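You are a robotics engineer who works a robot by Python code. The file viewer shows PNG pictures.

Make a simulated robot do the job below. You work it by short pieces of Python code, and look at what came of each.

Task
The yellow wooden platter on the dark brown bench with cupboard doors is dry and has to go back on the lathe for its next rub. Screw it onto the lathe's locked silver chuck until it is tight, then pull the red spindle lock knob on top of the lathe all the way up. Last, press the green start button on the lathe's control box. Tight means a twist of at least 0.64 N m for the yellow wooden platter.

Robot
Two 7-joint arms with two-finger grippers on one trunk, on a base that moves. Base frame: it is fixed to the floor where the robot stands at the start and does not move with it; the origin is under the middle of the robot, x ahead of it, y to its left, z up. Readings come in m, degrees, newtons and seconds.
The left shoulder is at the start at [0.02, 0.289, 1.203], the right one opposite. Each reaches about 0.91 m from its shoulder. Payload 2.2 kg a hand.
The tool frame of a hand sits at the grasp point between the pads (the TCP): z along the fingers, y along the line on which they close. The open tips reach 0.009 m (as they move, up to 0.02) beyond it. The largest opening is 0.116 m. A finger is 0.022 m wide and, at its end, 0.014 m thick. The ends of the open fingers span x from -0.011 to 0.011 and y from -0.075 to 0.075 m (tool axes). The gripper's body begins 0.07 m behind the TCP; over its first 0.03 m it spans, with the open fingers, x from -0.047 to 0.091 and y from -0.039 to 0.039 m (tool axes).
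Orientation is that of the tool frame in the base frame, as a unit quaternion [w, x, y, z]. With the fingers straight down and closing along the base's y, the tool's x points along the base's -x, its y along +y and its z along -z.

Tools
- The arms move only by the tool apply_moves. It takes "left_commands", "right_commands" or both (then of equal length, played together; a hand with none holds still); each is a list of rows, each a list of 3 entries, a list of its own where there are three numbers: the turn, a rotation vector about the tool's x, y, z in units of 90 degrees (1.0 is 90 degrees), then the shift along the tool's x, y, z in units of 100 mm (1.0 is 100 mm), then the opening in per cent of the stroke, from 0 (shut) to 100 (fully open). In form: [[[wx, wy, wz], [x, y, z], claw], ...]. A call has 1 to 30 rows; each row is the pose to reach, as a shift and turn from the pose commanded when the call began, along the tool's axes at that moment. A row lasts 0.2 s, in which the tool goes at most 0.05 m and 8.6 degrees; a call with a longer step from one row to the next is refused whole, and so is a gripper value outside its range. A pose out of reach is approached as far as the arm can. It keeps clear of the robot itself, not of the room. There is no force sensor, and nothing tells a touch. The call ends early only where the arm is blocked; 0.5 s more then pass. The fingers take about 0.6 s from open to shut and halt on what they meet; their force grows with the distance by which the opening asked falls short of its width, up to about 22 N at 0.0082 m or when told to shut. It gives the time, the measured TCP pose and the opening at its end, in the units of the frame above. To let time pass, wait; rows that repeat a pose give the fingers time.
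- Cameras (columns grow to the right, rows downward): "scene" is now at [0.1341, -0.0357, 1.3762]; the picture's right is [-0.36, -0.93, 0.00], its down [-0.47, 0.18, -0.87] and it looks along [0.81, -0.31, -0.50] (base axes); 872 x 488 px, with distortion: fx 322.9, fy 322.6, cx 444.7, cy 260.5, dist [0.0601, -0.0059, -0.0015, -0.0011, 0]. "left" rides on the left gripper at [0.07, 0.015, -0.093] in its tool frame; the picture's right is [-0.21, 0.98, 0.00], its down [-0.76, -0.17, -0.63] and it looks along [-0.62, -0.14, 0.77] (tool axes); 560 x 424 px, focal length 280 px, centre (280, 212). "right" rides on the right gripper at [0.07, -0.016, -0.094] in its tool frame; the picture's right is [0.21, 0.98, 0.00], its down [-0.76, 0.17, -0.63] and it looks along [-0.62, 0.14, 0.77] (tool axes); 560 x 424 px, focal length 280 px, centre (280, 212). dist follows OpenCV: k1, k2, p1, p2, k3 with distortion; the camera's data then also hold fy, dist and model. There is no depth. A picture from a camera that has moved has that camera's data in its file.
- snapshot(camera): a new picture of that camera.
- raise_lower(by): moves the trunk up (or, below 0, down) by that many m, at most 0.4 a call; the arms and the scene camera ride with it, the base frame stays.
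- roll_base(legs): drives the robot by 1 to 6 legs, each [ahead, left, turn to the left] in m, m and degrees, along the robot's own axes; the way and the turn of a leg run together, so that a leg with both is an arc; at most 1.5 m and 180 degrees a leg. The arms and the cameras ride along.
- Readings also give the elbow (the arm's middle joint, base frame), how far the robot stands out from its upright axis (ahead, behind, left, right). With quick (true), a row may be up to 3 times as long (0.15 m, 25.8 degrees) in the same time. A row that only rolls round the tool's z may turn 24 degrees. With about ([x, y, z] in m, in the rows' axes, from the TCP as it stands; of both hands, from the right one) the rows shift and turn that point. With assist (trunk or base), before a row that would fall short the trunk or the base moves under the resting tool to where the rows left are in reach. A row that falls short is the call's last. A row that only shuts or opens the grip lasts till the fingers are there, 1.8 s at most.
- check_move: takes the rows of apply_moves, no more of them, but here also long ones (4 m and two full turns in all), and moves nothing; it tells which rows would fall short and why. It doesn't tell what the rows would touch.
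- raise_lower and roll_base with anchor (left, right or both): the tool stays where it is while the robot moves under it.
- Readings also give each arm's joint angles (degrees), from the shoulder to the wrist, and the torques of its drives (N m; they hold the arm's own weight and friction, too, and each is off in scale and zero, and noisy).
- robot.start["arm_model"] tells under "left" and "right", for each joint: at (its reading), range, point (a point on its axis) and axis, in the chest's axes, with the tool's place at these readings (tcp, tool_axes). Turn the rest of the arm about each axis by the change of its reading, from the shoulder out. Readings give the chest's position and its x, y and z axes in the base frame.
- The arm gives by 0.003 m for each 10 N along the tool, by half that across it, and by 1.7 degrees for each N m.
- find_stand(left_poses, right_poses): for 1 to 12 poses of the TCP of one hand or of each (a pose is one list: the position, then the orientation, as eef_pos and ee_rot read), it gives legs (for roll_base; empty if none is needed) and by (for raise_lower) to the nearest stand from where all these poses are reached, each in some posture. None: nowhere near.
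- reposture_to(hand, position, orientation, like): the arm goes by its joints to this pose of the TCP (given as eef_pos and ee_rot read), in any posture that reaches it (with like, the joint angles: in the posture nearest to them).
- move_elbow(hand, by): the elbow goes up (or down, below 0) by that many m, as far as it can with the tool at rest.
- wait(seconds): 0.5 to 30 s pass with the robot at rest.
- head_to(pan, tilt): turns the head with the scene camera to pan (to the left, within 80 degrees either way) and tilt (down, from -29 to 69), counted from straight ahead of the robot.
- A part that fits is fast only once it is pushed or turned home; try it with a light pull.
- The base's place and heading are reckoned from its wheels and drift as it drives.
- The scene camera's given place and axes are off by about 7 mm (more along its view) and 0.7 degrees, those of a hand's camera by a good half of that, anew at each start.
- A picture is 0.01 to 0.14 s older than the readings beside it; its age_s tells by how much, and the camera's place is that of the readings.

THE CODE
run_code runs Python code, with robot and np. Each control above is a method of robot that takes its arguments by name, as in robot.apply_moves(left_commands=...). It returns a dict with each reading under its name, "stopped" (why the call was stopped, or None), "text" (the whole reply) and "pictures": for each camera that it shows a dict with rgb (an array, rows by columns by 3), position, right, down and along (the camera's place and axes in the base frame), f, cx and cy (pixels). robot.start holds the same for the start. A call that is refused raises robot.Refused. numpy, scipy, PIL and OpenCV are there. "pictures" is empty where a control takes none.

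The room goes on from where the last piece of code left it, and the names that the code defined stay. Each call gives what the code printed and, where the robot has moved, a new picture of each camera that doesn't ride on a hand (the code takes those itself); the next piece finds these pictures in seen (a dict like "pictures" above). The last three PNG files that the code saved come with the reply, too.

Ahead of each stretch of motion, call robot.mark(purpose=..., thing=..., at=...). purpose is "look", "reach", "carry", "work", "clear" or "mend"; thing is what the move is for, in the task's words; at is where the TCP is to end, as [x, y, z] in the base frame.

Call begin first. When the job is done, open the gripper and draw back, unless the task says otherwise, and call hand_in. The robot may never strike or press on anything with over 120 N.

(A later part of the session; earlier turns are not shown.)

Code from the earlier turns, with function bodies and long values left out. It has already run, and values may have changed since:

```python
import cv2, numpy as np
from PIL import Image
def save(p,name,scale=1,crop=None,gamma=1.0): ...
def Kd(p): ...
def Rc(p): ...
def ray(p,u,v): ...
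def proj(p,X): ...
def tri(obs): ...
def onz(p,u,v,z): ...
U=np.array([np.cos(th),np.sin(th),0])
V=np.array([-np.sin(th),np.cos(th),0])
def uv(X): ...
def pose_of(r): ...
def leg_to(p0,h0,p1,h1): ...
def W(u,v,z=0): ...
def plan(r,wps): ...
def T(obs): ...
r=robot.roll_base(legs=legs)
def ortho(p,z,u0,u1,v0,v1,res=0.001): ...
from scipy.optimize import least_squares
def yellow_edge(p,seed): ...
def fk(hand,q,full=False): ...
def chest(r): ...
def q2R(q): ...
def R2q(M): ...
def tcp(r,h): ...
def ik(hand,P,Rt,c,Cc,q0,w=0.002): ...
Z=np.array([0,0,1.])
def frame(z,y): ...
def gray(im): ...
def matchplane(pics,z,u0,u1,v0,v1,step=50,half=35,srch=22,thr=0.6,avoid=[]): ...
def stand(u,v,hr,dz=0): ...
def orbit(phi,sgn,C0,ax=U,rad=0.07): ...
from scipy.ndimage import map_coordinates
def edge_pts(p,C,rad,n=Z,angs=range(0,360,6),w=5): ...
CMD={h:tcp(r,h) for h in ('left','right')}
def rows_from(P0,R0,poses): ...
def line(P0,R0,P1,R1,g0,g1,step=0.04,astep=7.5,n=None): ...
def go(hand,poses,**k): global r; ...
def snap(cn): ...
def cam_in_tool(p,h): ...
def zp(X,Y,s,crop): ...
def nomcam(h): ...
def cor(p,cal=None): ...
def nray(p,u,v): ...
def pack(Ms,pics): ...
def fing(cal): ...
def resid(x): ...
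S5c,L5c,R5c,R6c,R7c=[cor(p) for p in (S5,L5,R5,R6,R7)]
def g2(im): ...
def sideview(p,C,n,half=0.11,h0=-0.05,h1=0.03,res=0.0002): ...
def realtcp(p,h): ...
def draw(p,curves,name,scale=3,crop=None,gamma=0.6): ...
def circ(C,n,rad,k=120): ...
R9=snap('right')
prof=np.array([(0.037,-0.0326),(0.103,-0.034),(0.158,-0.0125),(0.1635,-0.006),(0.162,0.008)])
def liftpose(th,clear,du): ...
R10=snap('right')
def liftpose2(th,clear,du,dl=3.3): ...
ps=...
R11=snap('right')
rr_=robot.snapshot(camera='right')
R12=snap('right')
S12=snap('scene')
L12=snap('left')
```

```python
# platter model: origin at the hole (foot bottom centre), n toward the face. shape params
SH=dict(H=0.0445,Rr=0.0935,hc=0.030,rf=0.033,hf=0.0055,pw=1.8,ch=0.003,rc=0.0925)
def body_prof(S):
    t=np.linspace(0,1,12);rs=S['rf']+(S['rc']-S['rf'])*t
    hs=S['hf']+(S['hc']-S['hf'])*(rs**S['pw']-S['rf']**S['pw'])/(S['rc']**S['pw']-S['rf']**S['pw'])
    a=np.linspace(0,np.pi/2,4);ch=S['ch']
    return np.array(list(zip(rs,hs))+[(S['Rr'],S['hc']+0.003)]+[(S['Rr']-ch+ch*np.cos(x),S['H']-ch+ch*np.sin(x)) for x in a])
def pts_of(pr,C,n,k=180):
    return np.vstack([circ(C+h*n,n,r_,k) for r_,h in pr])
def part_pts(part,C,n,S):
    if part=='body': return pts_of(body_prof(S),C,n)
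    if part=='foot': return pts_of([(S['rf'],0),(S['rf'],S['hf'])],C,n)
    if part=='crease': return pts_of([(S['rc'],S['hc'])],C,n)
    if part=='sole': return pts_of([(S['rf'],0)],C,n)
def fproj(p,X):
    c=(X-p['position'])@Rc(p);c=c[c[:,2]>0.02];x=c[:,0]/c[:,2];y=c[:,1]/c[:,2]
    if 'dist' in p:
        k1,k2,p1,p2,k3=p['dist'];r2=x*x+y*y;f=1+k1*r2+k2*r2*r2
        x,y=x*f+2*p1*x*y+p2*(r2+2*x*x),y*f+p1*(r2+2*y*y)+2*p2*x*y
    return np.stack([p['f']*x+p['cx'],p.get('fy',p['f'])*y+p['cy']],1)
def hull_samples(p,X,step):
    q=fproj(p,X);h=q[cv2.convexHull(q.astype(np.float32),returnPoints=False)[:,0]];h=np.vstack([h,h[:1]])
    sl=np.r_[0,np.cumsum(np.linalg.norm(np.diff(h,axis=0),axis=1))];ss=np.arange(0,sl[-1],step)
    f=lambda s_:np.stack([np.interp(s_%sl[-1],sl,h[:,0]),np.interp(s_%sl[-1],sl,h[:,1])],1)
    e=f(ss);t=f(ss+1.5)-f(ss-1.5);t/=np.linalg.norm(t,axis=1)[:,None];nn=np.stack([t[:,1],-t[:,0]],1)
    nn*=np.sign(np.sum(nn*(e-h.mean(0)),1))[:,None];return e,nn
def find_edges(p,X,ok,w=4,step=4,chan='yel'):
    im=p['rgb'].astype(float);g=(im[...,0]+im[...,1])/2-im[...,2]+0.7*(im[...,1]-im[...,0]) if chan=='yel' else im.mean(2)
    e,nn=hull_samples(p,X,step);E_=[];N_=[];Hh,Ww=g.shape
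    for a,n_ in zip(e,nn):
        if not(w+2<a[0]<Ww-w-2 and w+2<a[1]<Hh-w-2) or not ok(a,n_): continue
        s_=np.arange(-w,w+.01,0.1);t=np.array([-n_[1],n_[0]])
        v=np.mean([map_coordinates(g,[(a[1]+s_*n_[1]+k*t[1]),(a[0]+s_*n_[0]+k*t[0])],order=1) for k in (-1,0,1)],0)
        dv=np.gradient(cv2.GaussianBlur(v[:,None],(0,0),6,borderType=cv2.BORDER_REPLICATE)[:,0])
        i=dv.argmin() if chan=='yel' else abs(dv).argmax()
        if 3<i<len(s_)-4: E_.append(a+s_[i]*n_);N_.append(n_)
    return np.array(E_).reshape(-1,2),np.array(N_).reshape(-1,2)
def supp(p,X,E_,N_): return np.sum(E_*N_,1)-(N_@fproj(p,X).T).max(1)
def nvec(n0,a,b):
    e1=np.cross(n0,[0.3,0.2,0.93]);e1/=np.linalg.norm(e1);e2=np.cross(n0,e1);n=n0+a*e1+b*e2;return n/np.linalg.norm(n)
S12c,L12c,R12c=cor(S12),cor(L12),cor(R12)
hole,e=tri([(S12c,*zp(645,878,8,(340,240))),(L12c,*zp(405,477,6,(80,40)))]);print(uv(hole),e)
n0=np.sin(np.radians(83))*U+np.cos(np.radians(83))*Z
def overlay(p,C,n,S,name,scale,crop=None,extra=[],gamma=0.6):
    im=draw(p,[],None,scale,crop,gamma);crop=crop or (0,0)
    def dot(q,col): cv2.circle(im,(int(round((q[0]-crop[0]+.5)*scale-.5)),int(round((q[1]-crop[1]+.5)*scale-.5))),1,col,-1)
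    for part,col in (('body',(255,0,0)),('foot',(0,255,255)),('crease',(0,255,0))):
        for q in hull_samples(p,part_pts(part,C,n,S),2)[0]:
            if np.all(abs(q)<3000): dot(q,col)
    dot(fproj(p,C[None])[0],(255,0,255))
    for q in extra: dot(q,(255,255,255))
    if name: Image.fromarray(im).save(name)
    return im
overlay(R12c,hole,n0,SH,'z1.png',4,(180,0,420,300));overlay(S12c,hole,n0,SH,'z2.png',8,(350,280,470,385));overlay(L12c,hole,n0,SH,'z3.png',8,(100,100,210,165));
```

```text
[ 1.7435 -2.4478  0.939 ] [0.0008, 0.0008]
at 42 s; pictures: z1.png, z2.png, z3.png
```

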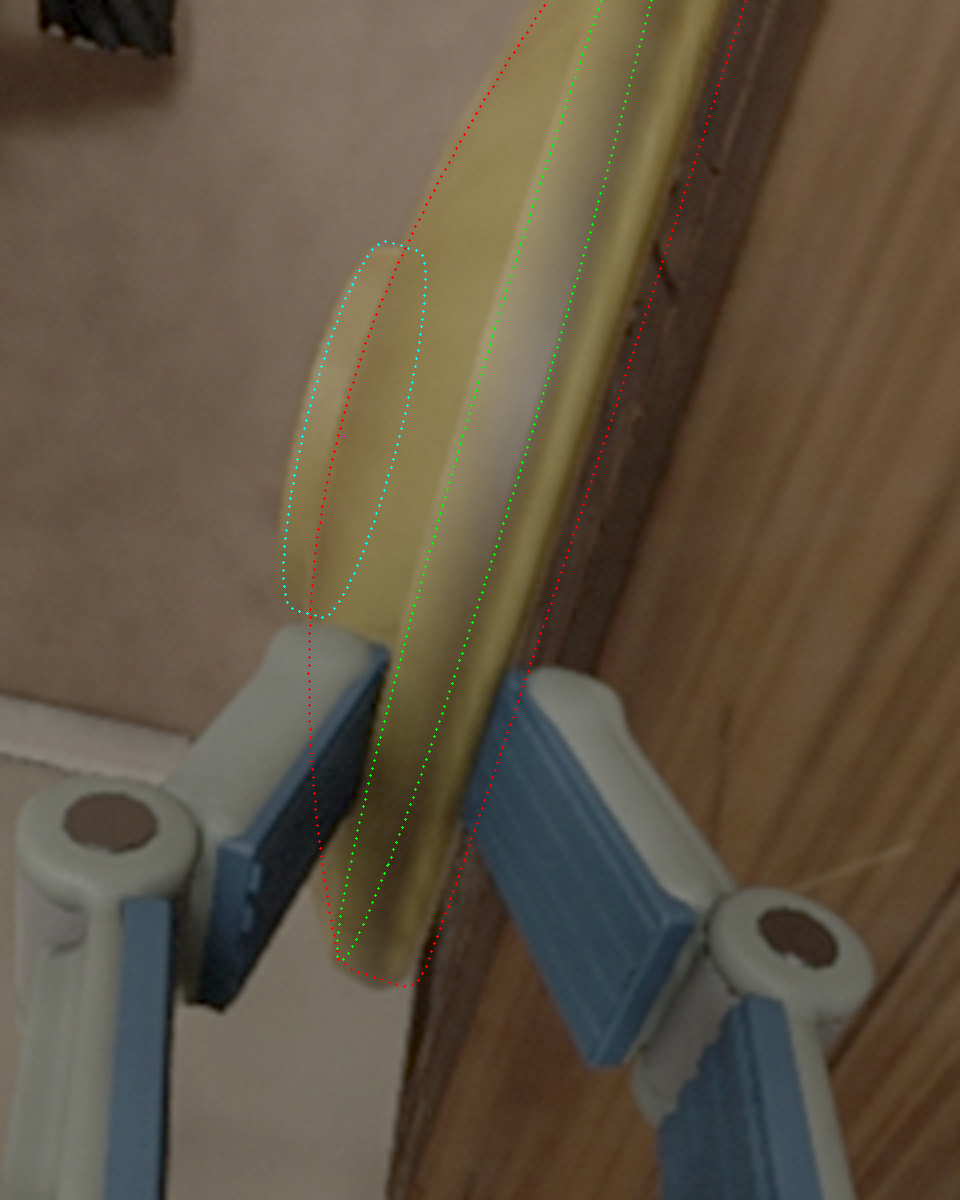

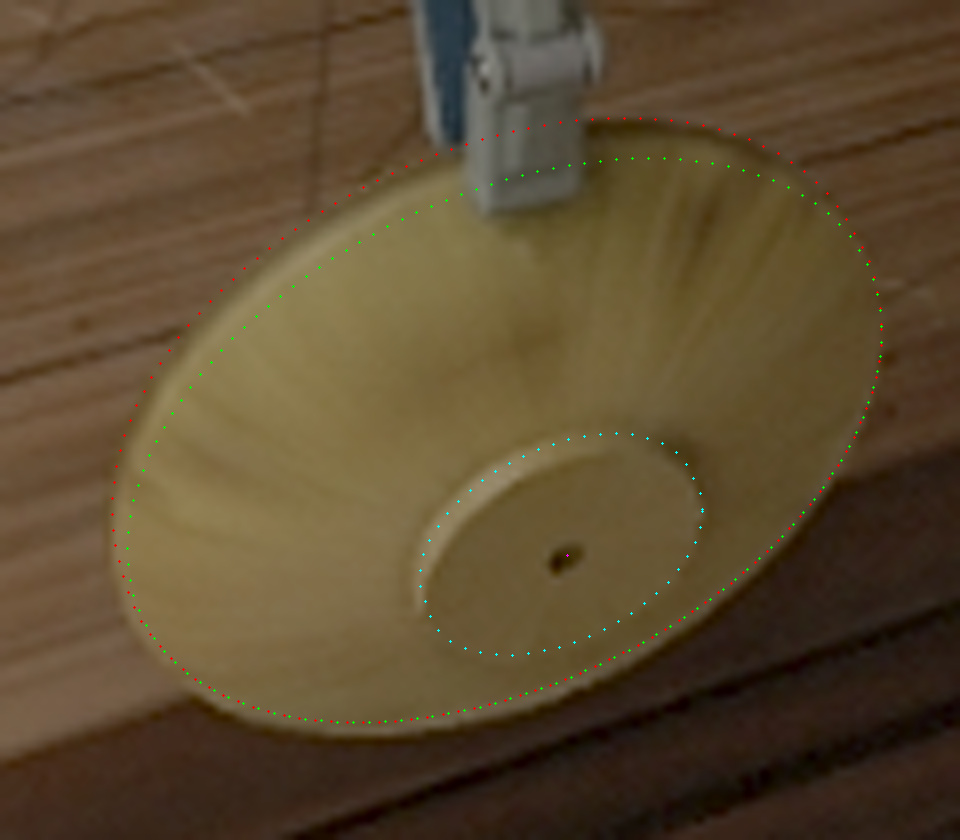

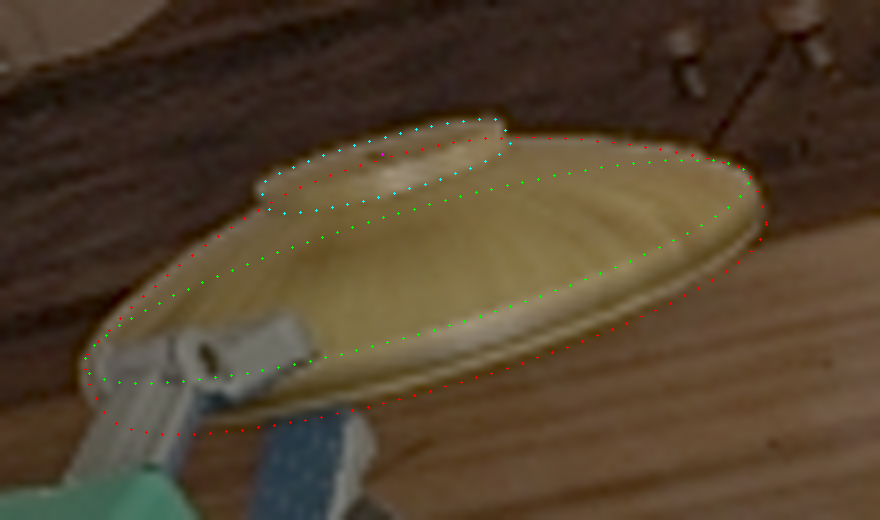

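```python
def okR(a,n_): return not (150<a[1]<232 and a[0]<330) and not(a[1]>150 and a[1]<215)
okS=lambda a,n_: not(402<a[0]<427 and a[1]<310)
okL=lambda a,n_: not(a[0]<150 and a[1]>141)
def edges_for(p,C,n,S,ok,w,foot=True,step=4):
    out=[]
    hb=hull_samples(p,part_pts('body',C,n,S),1)[0].astype(np.float32);hf=hull_samples(p,part_pts('foot',C,n,S),1)[0].astype(np.float32)
    E_,N_=find_edges(p,part_pts('body',C,n,S),lambda a,n_: ok(a,n_) and cv2.pointPolygonTest(hf,(float(a[0]),float(a[1])),True)<-4,w,step);out.append((p,'body',E_,N_))
    if foot:
        E_,N_=find_edges(p,part_pts('foot',C,n,S),lambda a,n_: ok(a,n_) and cv2.pointPolygonTest(hb,(float(a[0]),float(a[1])),True)<-1.5,min(w,3),2);out.append((p,'foot',E_,N_))
    return [o for o in out if len(o[2])]
keys=['H','Rr','hc','rf','hf','pw','ch'];sig=np.array([.002,.001,.002,.002,.002,.5,.002])
C,n,S=hole.copy(),n0.copy(),dict(SH);S['H']=0.043
Cb0=W(1.927,-2.443,0.8526)
for it in range(3):
    ED=edges_for(R12c,C,n,S,okR,6 if it==0 else 3)+edges_for(S12c,C,n,S,okS,3,False,3)+edges_for(L12c,C,n,S,okL,3,True,3)
    EB=edges_for(R7c,Cb0,Z,S,lambda a,n_: n_[0]>0.3 or a[1]>188,3,False)+edges_for(R6c,Cb0,Z,S,lambda a,n_:True,3,False)+edges_for(R5c,Cb0,Z,S,lambda a,n_:True,3,False)
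    def un(x):
        S_=dict(SH);S_.update({k:SH[k]+x[5+i]*sig[i] for i,k in enumerate(keys)});S_['rc']=S_['Rr']-0.0005
        return hole+x[:3]*.001,nvec(n0,x[3]*.01,x[4]*.01),S_,W(1.927,-2.443,0.8526)+x[12:15]*.001
    def f(x):
        C,n,S_,Cb_=un(x)
        return np.concatenate([supp(p,part_pts(pt,C,n,S_),E_,N_) for p,pt,E_,N_ in ED]+[supp(p,part_pts(pt,Cb_,Z,S_),E_,N_) for p,pt,E_,N_ in EB]+[x[5:12]*0.5,x[12:15]*.3])
    s2=least_squares(f,np.zeros(15) if it==0 else s2.x,loss='soft_l1',f_scale=0.4,diff_step=None,max_nfev=25)
    C,n,S,Cb0=un(s2.x);print(uv(C),uv(n),{k:round(v,4) for k,v in S.items()},uv(Cb0),np.median(abs(s2.fun)))
SH1=dict(S)
overlay(R12c,C,n,S,'z1.png',4,(180,0,420,300));overlay(S12c,C,n,S,'z2.png',8,(350,280,470,385));overlay(L12c,C,n,S,'z3.png',8,(100,100,210,165));
Pt,Mt=realtcp(R12,'right');print('tcp',uv(Pt),'in tool',Mt.T@(C-Pt),Mt.T@n)
A=pts_of(body_prof(S),C,n);print('lowest',uv(A[A[:,2].argmin()]),'highest',uv(A[A[:,2].argmax()]),'tip',uv(Pt+0.019*Mt[:,2]));print(body_prof(S))
```

```text
[ 1.7419 -2.4473  0.9374] [ 0.9924 -0.0006  0.123 ] {'H': np.float64(0.0437), 'Rr': np.float64(0.0938), 'hc': np.float64(0.0304), 'rf': np.float64(0.031), 'hf': np.float64(0.007), 'pw': np.float64(2.112), 'ch': np.float64(0.0043), 'rc': np.float64(0.0933)} [ 1.9286 -2.4412  0.8518] 0.31114670158331137
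[ 1.7419 -2.4474  0.9378] [ 0.9925 -0.0007  0.1224] {'H': np.float64(0.0436), 'Rr': np.float64(0.0936), 'hc': np.float64(0.0299), 'rf': np.float64(0.0314), 'hf': np.float64(0.0066), 'pw': np.float64(1.9872), 'ch': np.float64(0.0041), 'rc': np.float64(0.0931)} [ 1.9288 -2.4411  0.8519] 0.3073164285216854
[ 1.7419 -2.4475  0.9377] [0.9923 0.0001 0.1235] {'H': np.float64(0.0437), 'Rr': np.float64(0.0936), 'hc': np.float64(0.0299), 'rf': np.float64(0.0312), 'hf': np.float64(0.0065), 'pw': np.float64(1.9617), 'ch': np.float64(0.0043), 'rc': np.float64(0.0931)} [ 1.9288 -2.441   0.8518] 0.3098626105039841
tcp [ 1.7687 -2.4442  1.0518] in tool [-0.0034 -0.0149  0.1162] [-0.0032  0.9744 -0.2252]
lowest [ 1.7861 -2.4475  0.8489] highest [ 1.7695 -2.4475  1.0355] tip [ 1.7668 -2.4441  1.0329]
[[0.0312 0.0065]
 [0.0368 0.0077]
 [0.0425 0.0091]
 [0.0481 0.0107]
 [0.0537 0.0124]
 [0.0593 0.0143]
 [0.065  0.0165]
 [0.0706 0.0188]
 [0.0762 0.0213]
 [0.0819 0.024 ]
 [0.0875 0.0268]
 [0.0931 0.0299]
 [0.0936 0.0329]
 [0.0936 0.0395]
 [0.0931 0.0416]
 [0.0915 0.0432]
 [0.0894 0.0437]]
at 42 s; pictures: z1.png, z2.png, z3.png
```

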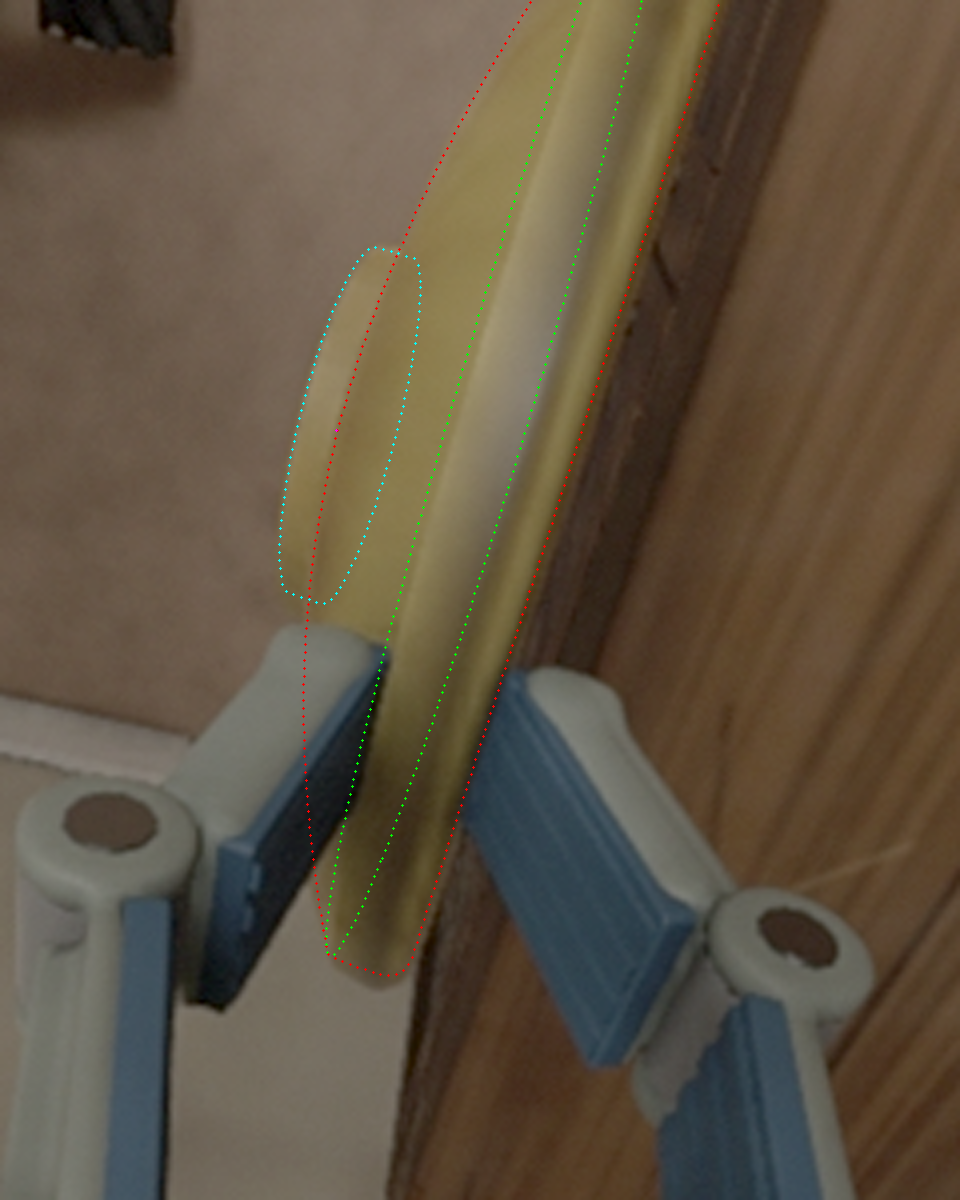

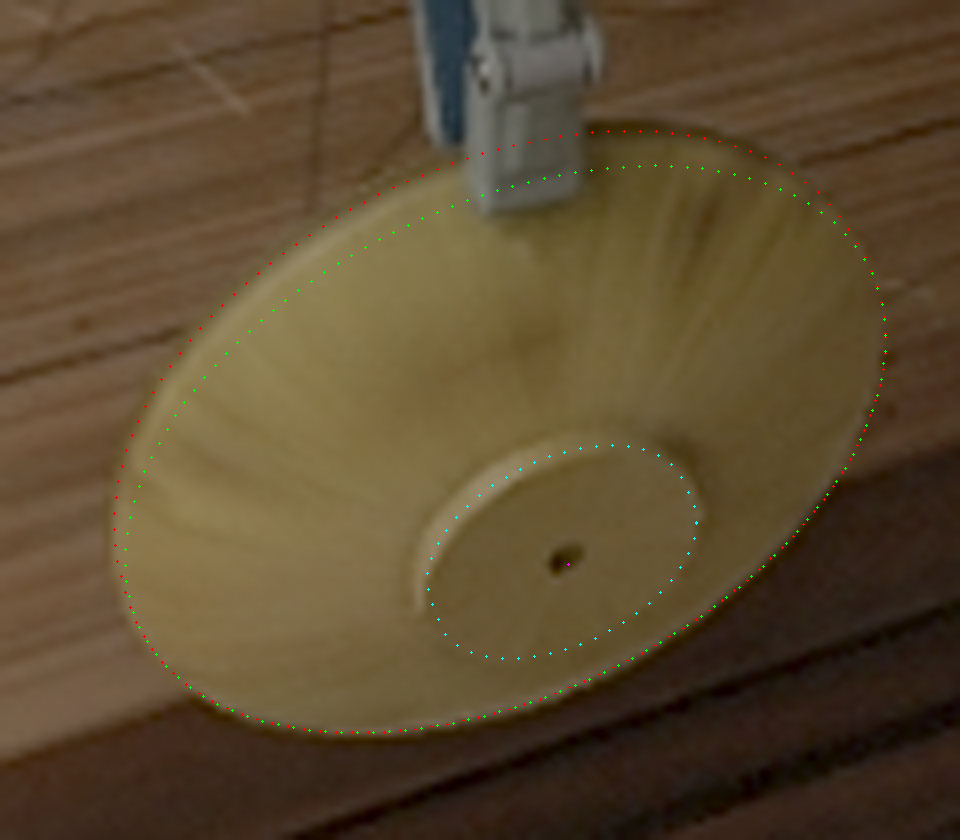

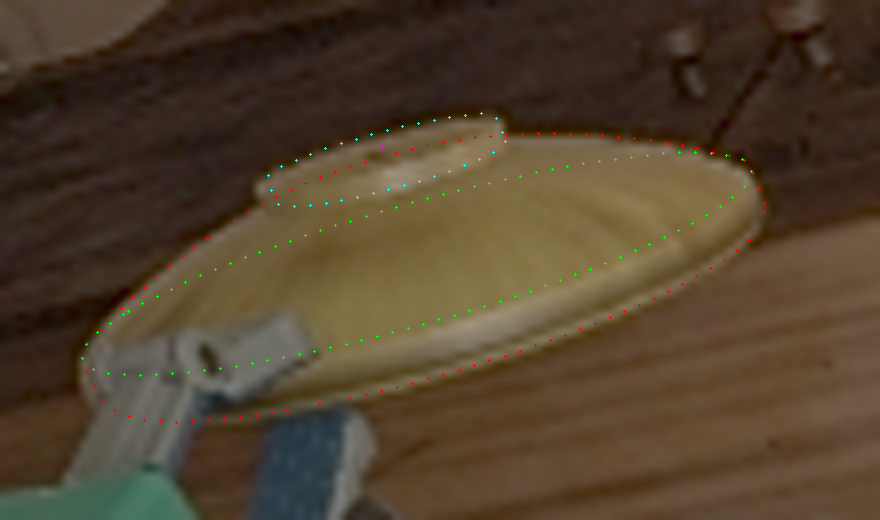

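```python
P0,R0=CMD['right']
path=[(0,0.002),(0.001,0.007),(0.005,0.011),(0.014,0.013),(0.028,0.013),(0.045,0.012),(0.061,0.010),(0.073,0.007),(0.079,0.004),(0.080,0.002),(0.080,0.0005)]
ps=[(P0+a*U+b*Z,R0,0) for a,b in path]
print(robot.check_move(right_commands=rows_from(P0,R0,ps))['text'])
robot.mark(purpose="mend",thing="yellow wooden platter",at=list(ps[-1][0]))
go('right',ps);R13=snap('right');S13=snap('scene');L13=snap('left');print(r['right_joint torques'])
save(np.hstack([R12['rgb'][:300,180:420],R13['rgb'][:300,180:420]]),'z1.png',3.4,gamma=0.6)
save(S13,'z2.png',6,crop=(320,220,490,390),gamma=0.6)
```

```text
every row is in reach
t 44.7 stopped None tcp [ 1.8484 -2.4435  1.0522] err mm [0.4 0.5 3.2] rot err [-0.1   0.03 -0.02] gap 0.0126 q [110.8, 10.5, 51.5, 52.4, 130.9, 82.7, -58.5] elbow [ 1.5701 -2.5986  1.3126]
["right joints allow a turn about the tool's z of: [240.0, -110.0]"]
[27.73, -0.11, 6.88, -4.76, 0.09, 0.19, 0.06]
at 45 s; pictures: scene, z1.png, z2.png
```

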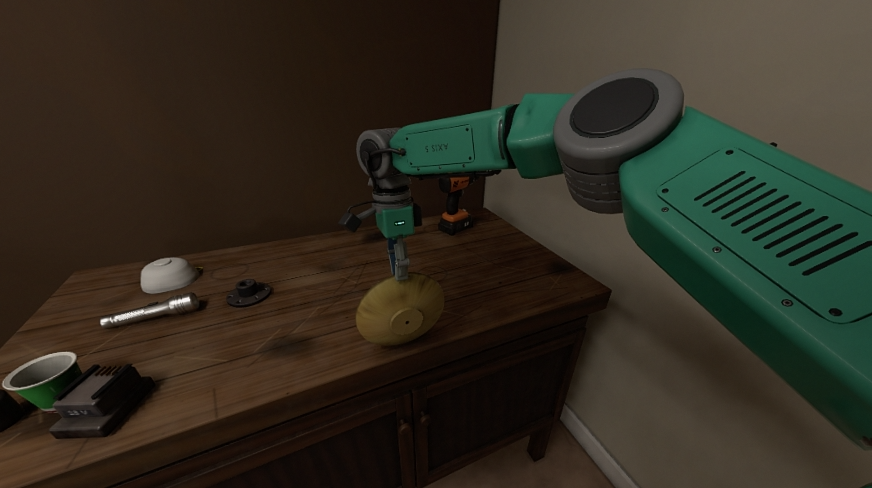

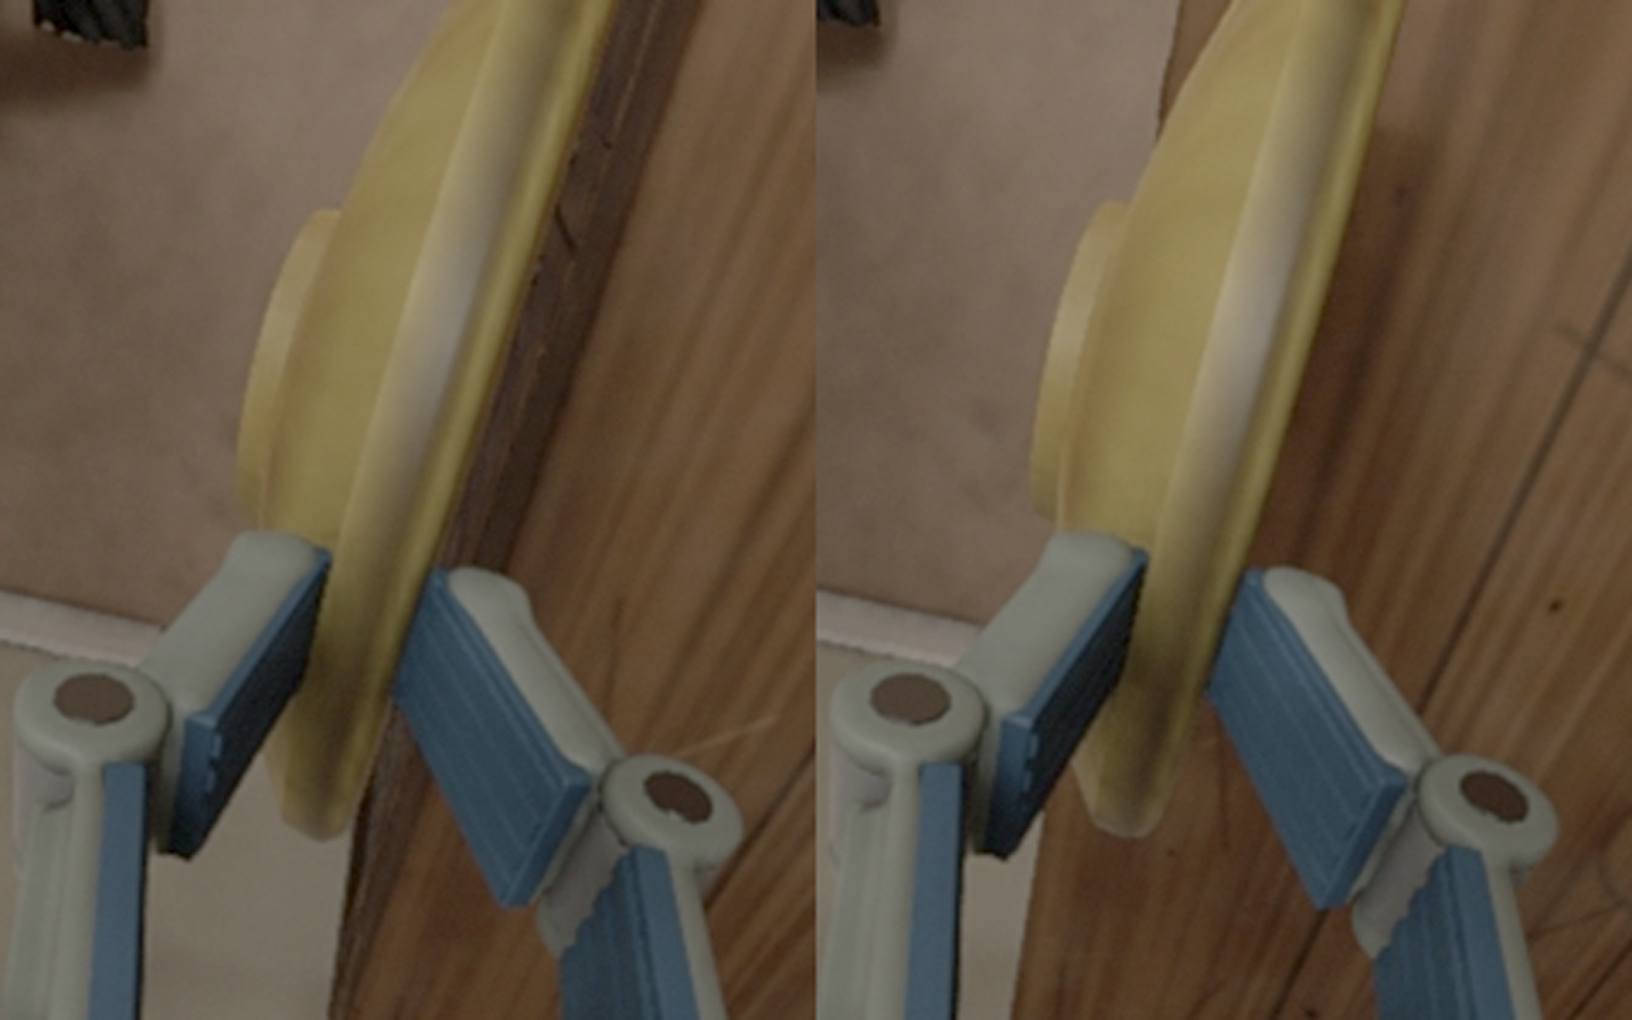

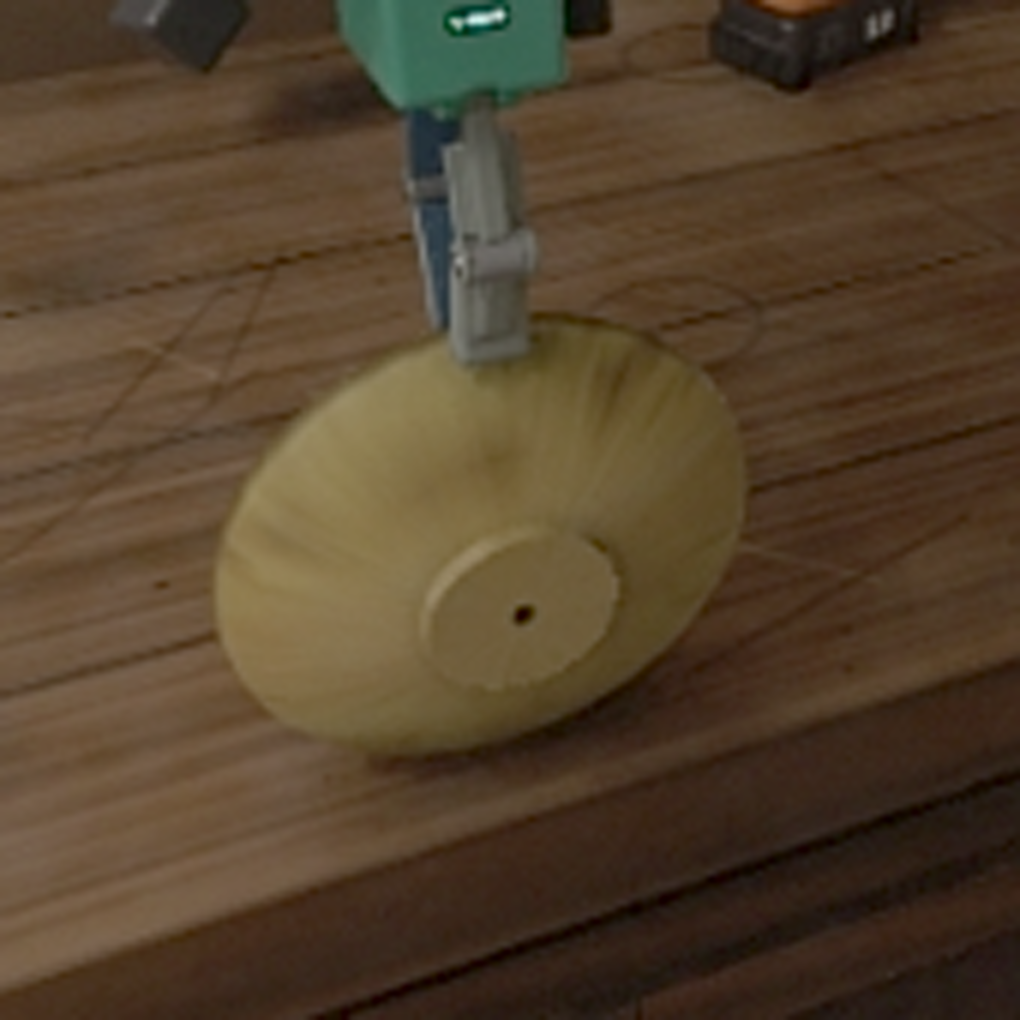

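```python
SH=dict(H=0.0440,Rr=0.0940,hc=0.0300,rf=0.033,hf=0.0062,pw=1.95,ch=0.0043,rc=0.0932)
def fitpose(views,C0,n0,S=None,w0=6,pts=[],verbose=True):
    S=S or SH;x=np.zeros(5)
    for it in range(3):
        C,n=C0+x[:3]*.001,nvec(n0,x[3]*.01,x[4]*.01)
        ED=sum([edges_for(p,C,n,S,ok,(w0 if it==0 else 3) if near else 3,foot,4 if near else 3) for p,ok,foot,near in views],[])
        def f(x):
            C,n=C0+x[:3]*.001,nvec(n0,x[3]*.01,x[4]*.01)
            return np.concatenate([supp(p,part_pts(pt,C,n,S),E_,N_) for p,pt,E_,N_ in ED]+[(fproj(p,C[None])[0]-q)*3 for p,q in pts]+[x*0.02])
        s_=least_squares(f,x,loss='soft_l1',f_scale=0.4,max_nfev=25);x=s_.x
    C,n=C0+x[:3]*.001,nvec(n0,x[3]*.01,x[4]*.01)
    if verbose: print('hole',uv(C),'n',uv(n),'res',np.median(abs(s_.fun)).round(2),[len(e[2]) for e in ED])
    return C,n
R13c,S13c,L13c=cor(R13),cor(S13),cor(L13)
Pt,Mt=realtcp(R13,'right')
n1=np.sin(np.radians(86))*U+np.cos(np.radians(86))*Z
C1=W(1.817,-2.447,0.942)
C,n=fitpose([(R13c,okR,True,True),(S13c,lambda a,n_: not(388<a[0]<412 and a[1]<285),False,False)],C1,n1,pts=[(S13c,zp(522,614,6,(320,220)))])
A=pts_of(body_prof(SH),C,n);print('lowest',uv(A[A[:,2].argmin()]),'highest',uv(A[A[:,2].argmax()]),'tip',uv(Pt+0.02*Mt[:,2]),'tcp',uv(Pt),Mt.T@(C-Pt),Mt.T@n)
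overlay(R13c,C,n,SH,'z1.png',4,(180,0,420,300));overlay(S13c,C,n,SH,'z2.png',8,(340,255,460,360));overlay(L13c,C,n,SH,'z3.png',8,(110,110,230,195));
```

```text
hole [ 1.8181 -2.4457  0.9426] n [0.9966 0.0113 0.0818] res 0.28 [64, 50, 77]
lowest [ 1.8587 -2.4452  0.8516] highest [ 1.85   -2.4453  1.0396] tip [ 1.8474 -2.4418  1.0331] tcp [ 1.8494 -2.4419  1.053 ] [-0.0042 -0.0199  0.113 ] [ 0.011   0.9831 -0.183 ]
at 45 s; pictures: z1.png, z2.png, z3.png
```

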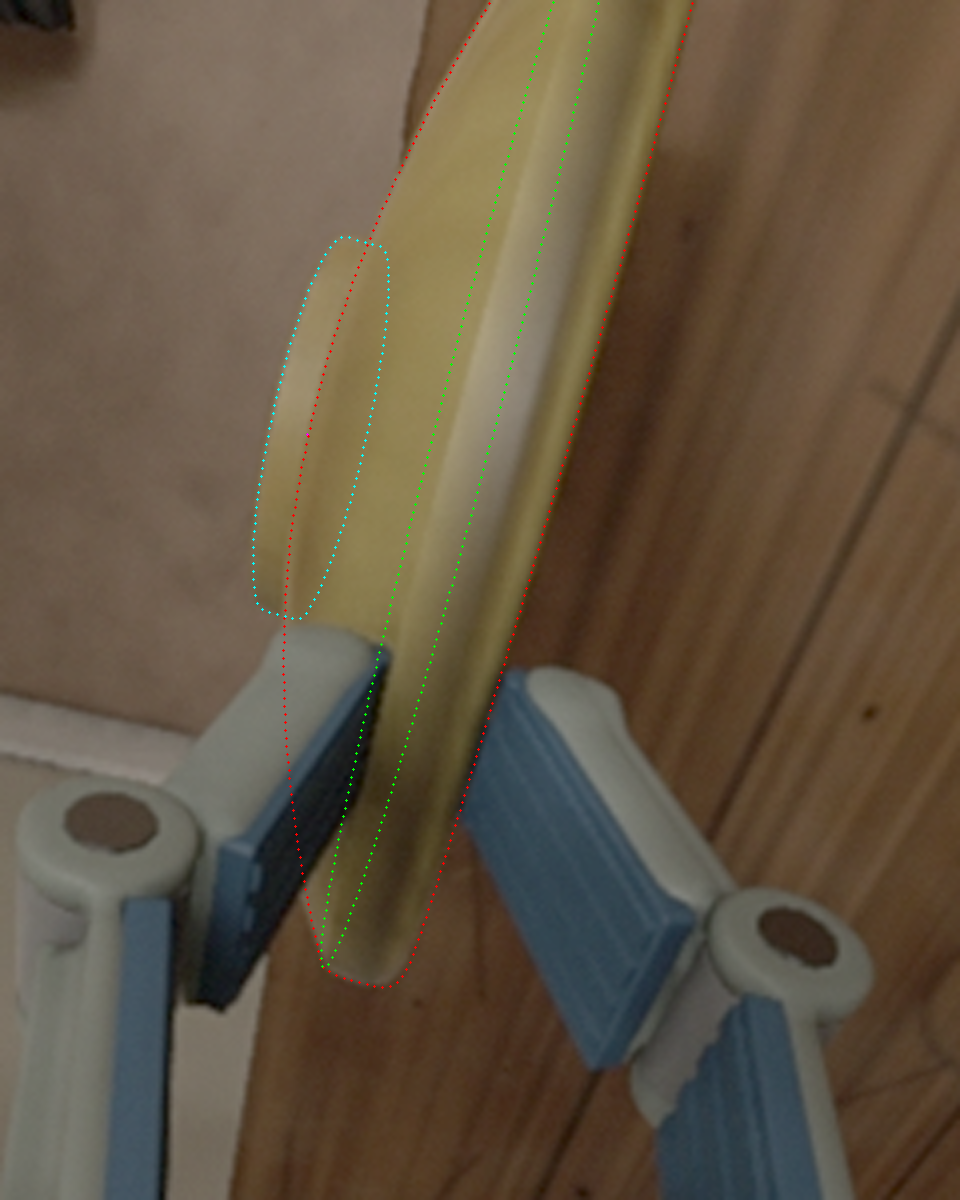

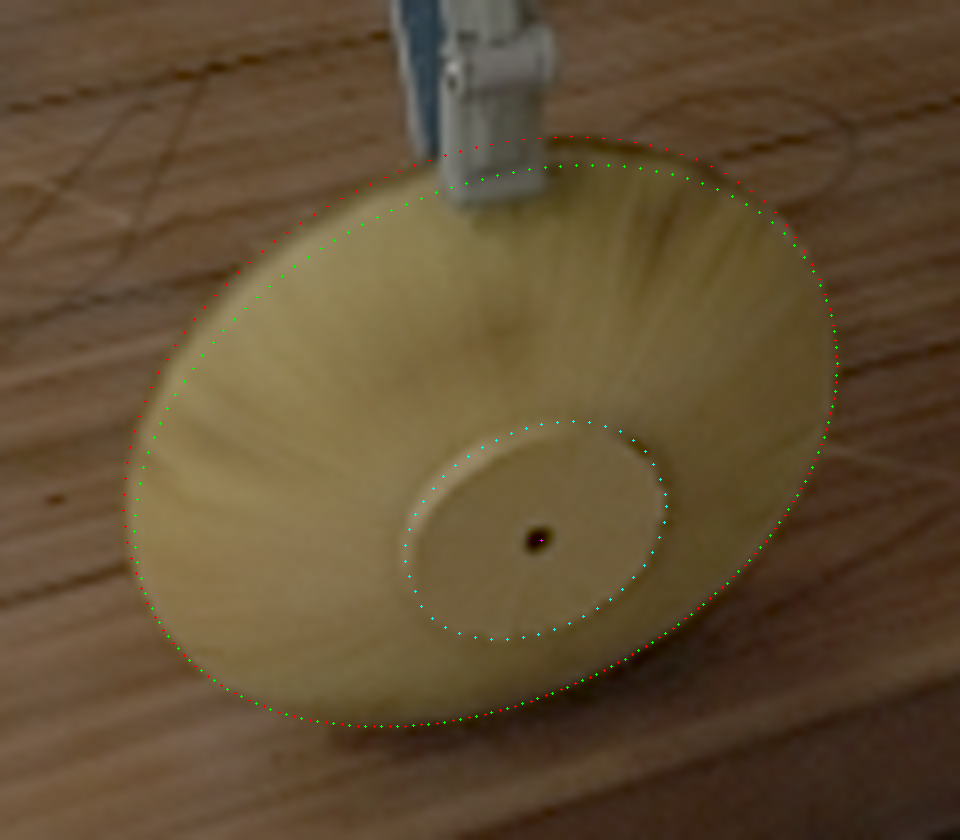

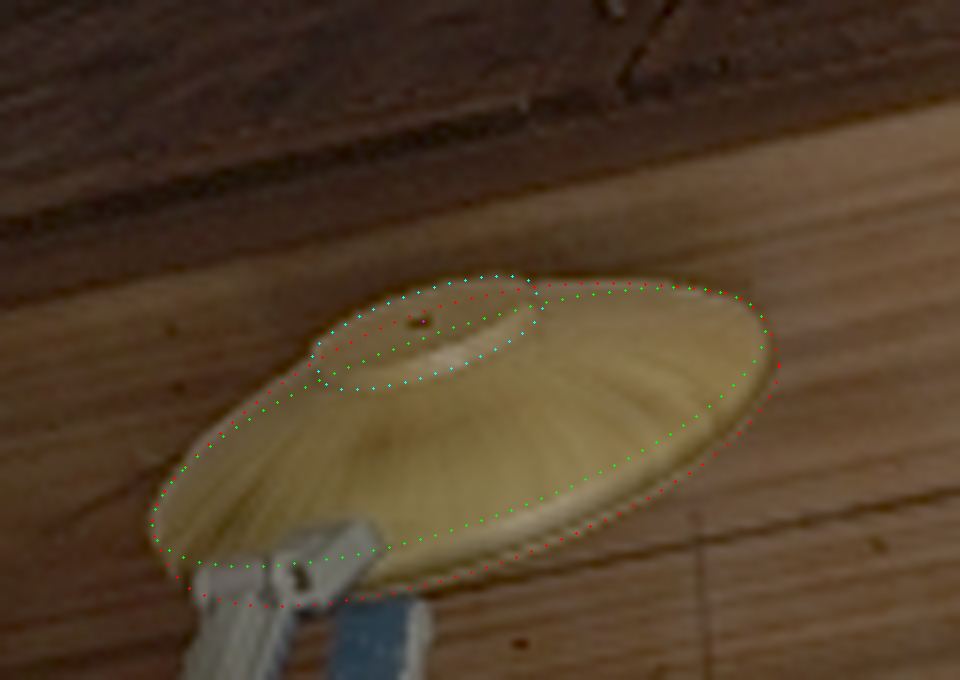

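```python
P0,R0=CMD['right'];zt=R0[:,2]
robot.mark(purpose="mend",thing="yellow wooden platter",at=list(P0+0.037*zt))
go('right',[(P0,R0,21),(P0+0.004*zt,R0,21),(P0+0.008*zt,R0,21),(P0+0.008*zt,R0,37),(P0+0.017*zt,R0,37),(P0+0.028*zt,R0,37),(P0+0.037*zt,R0,37),(P0+0.037*zt,R0,0)])
R14=snap('right');S14=snap('scene');L14=snap('left');print(r['right_joint torques'])
save(R14,'z1.png',2.5,gamma=0.6)
save(S14,'z2.png',6,crop=(320,220,490,390),gamma=0.6)
```

```text
t 49.1 stopped None tcp [ 1.8426 -2.4428  1.0138] err mm [-1.6  1.2  1.6] rot err [-0.36  0.01 -0.17] gap 0.0302 q [108.7, 11.6, 50.9, 56.1, 129.2, 78.3, -56.7] elbow [ 1.5729 -2.6055  1.2992]
["right joints allow a turn about the tool's z of: [240.0, -120.0]"]
[25.04, -0.93, 5.85, -2.75, 0.27, 0.17, 0.13]
at 49 s; pictures: scene, z1.png, z2.png
```

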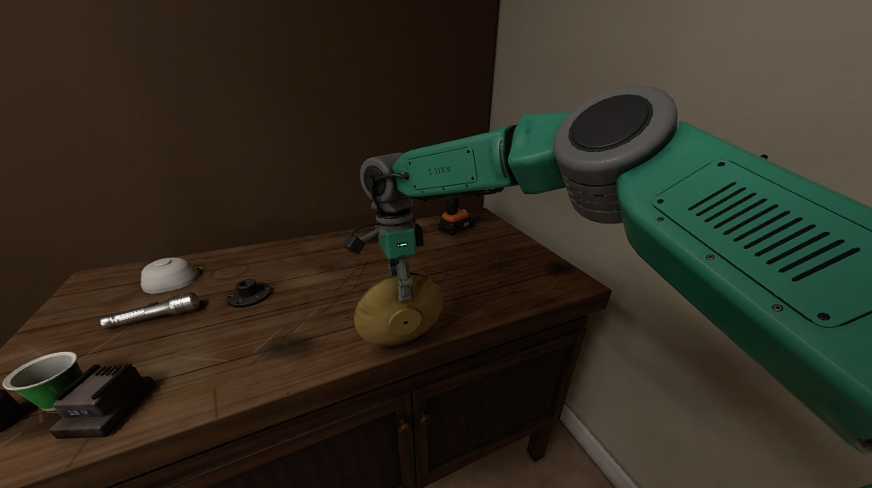

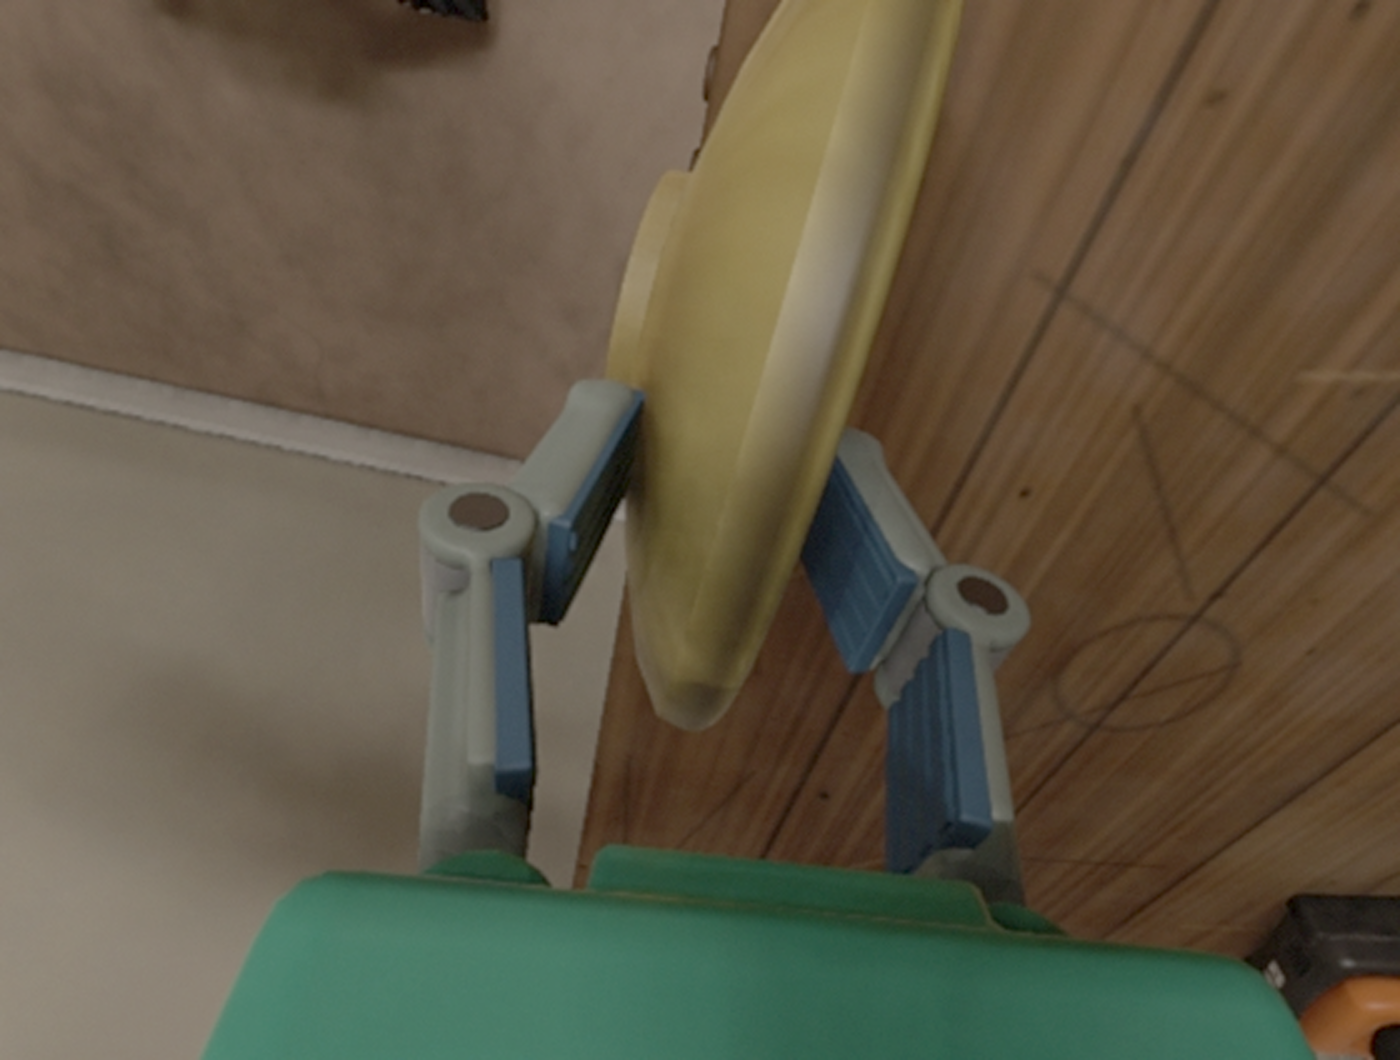

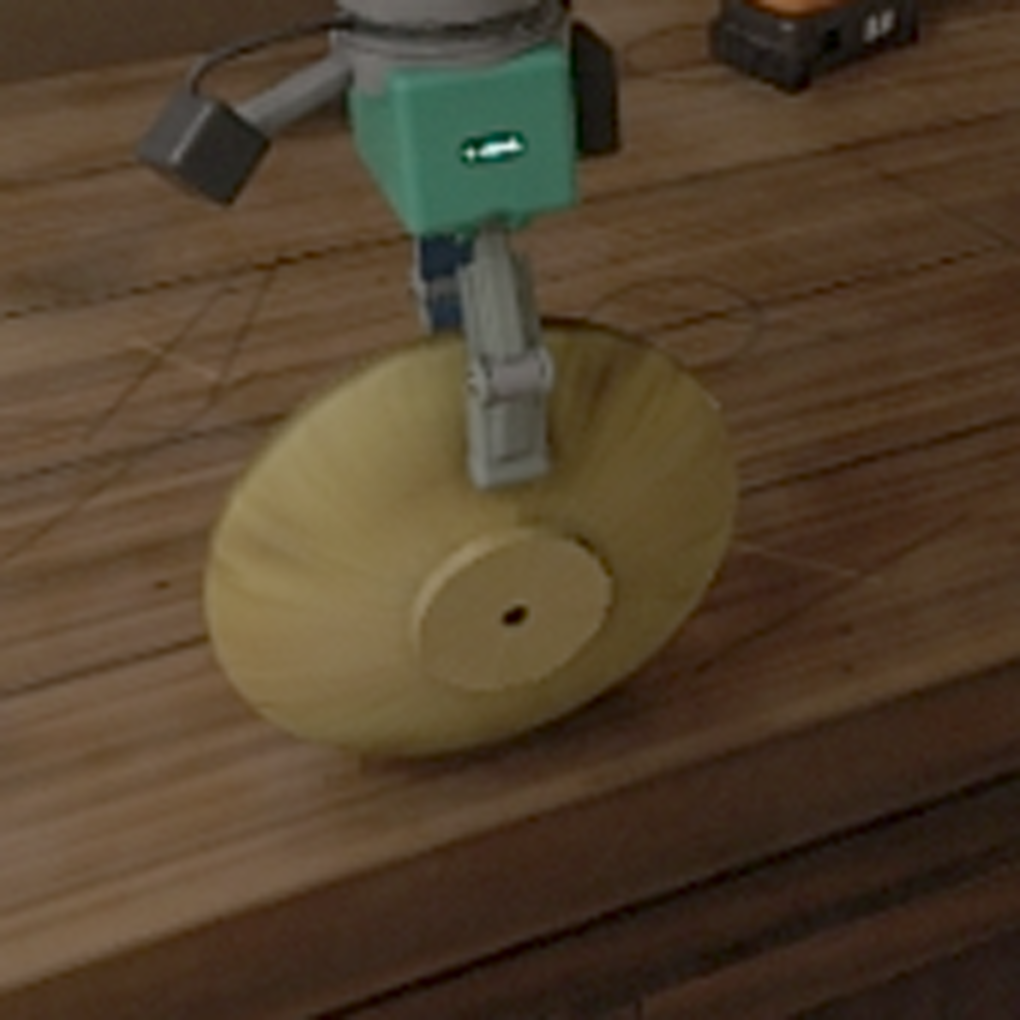

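```python
R14c,S14c,L14c=cor(R14),cor(S14),cor(L14)
okR2=lambda a,n_: a[1]<148 or (a[1]>258 and a[1]<300)
C,n=fitpose([(R14c,okR2,True,True),(S14c,lambda a,n_: not(386<a[0]<414 and a[1]<290),False,False)],C+0.003*V,n,pts=[(S14c,zp(514,615,6,(320,220)))])
Pt,Mt=realtcp(R14,'right');Ct,nt=Mt.T@(C-Pt),Mt.T@n;print(Ct,nt)
overlay(R14c,C,n,SH,'z1.png',4,(180,0,420,320));
def orbit2(phi,C0,tilt=9,rad=0.05,ax=U):
    side=np.cross(Z,ax);side/=np.linalg.norm(side);up=np.cross(ax,side)
    e=np.cos(np.radians(phi))*side+np.sin(np.radians(phi))*up
    z=-np.cos(np.radians(tilt))*e+np.sin(np.radians(tilt))*ax
    return C0+rad*e-0.019*z,frame(z,-ax)
C0=W(0.145,-0.624,1.10)
for st in [(0.1,0.0,-60,0),(0.2,0.02,-70,0),(0.25,0.02,-80,0),(0.3,0.02,-90,0),(0.25,0.02,-80,0.1),(0.25,0.02,-80,-0.1),(0.2,0.02,-70,0.1),(0.2,0.02,-70,-0.1),(0.3,0.02,-70,0),(0.15,0.0,-90,0),(0.15,-0.05,-60,0.1)]:
    c_,C_=stand(*st);print(st)
    for rng in (range(80,151,10),range(70,-61,-10)):
        q=[120,15,50,60,130,80,30];last=None
        for phi in rng:
            q,e1,e2=ik('right',*orbit2(phi,C0),c_,C_,q)
            if e1>0.002 or e2>1: break
            last=(phi,q,uv(c_+C_@fk('right',q,True)[2][3]).round(2))
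        print('   ',last)
```

```text
hole [ 1.8186 -2.4439  0.9427] n [0.9961 0.0112 0.0873] res 0.3 [77, 47, 76]
[-0.0001 -0.0175  0.0757] [ 0.0093  0.9826 -0.1854]
(0.1, 0.0, -60, 0)
    (120, array([116.5,  26. ,  50. ,  49. , 153.3, 101.8,  48. ]), array([-0.1 , -0.5 ,  1.34]))
    (-10, array([123.5,  -4.5,  20.3, 130.8,  34.4, 113. , 169.9]), array([ 0.05, -0.42,  1.38]))
(0.2, 0.02, -70, 0)
    (120, array([111. ,  13.3,  38. ,  26.4, 162. , 113. ,  30.6]), array([-0.01, -0.44,  1.31]))
    (-10, array([118.9,  15.1,  23.7, 131.7,   4.4, 113. , 151. ]), array([-0.03, -0.43,  1.35]))
(0.25, 0.02, -80, 0)
    (110, array([108.3,   6.4,  54.8,  20.8, 143.4, 111.2,  26.3]), array([ 0.02, -0.4 ,  1.3 ]))
    (-60, array([ 75.5,  26. ,  52.8,  81.5, -71.7, 113. , 124.5]), array([-0.11, -0.39,  1.1 ]))
(0.3, 0.02, -90, 0)
    (100, array([109.6,   0.9,  57.1,  22.3, 139. , 103.5,  20.7]), array([ 0.03, -0.35,  1.31]))
    (-60, array([ 79.1,  15.7,  44.6,  72.4, -63.6, 113. , 136.7]), array([-0.07, -0.35,  1.11]))
(0.25, 0.02, -80, 0.1)
    (110, array([104.5,  12.4,  53.9,  36.3, 142.3,  97.1,  28.9]), array([-0.02, -0.41,  1.38]))
    (-60, array([ 60.2,  19.7,  59.2,  60.7, -76.2, 113. , 133.3]), array([-0.07, -0.36,  1.12]))
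(0.25, 0.02, -80, -0.1)
    (100, array([120.9,  10. ,  55.6,  31.2, 142.1, 107.4,  30.5]), array([-0.01, -0.37,  1.28]))
    (-60, array([ 91.8,  28.3,  46.2,  95.3, -63.5, 113. , 121.4]), array([-0.12, -0.4 ,  1.09]))
(0.2, 0.02, -70, 0.1)
    (120, array([102.9,  18.7,  52.1,  34.7, 147.8, 103.7,  33.1]), array([-0.03, -0.46,  1.36]))
    (-60, array([ 55.1,  28.4,  69.1,  68.9, -83.5, 113. , 123.2]), array([-0.11, -0.4 ,  1.1 ]))
(0.2, 0.02, -70, -0.1)
    (110, array([122.4,  13.4,  39.6,  29.7, 158.3, 113. ,  33.1]), array([-0.02, -0.42,  1.28]))
    (-20, array([132.2,   7.5,  18. , 133.5,  10.2, 113. , 157.5]), array([-0.  , -0.38,  1.32]))
(0.3, 0.02, -70, 0)
    (120, array([114. ,  27.9,  48.8,  38.8, 147.1, 113. ,  29.7]), array([ 0.  , -0.44,  1.32]))
    (30, array([142.9,  60.5,  37.1, 139.8,  37.7,  67.8, 106.2]), array([-0.21, -0.33,  1.34]))
(0.15, 0.0, -90, 0)
    (90, array([116.7,  -4.1,  59.2,  42.7, 138.5,  84.5,  39. ]), array([-0.09, -0.35,  1.35]))
    (-30, array([108.6, -21. ,  21.3,  99. ,   7.4, 113. , 157.9]), array([ 0.  , -0.35,  1.28]))
(0.15, -0.05, -60, 0.1)
    (140, array([103.4,  33.2,  51.4,  53.2, 158.8, 104.9,  45.3]), array([-0.09, -0.57,  1.36]))
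    (40, array([ 62.5,  48.3, 113.4, 142. ,  27.6, 113. ,  96.1]), array([-0.19, -0.55,  1.19]))
at 49 s; pictures: z1.png
```

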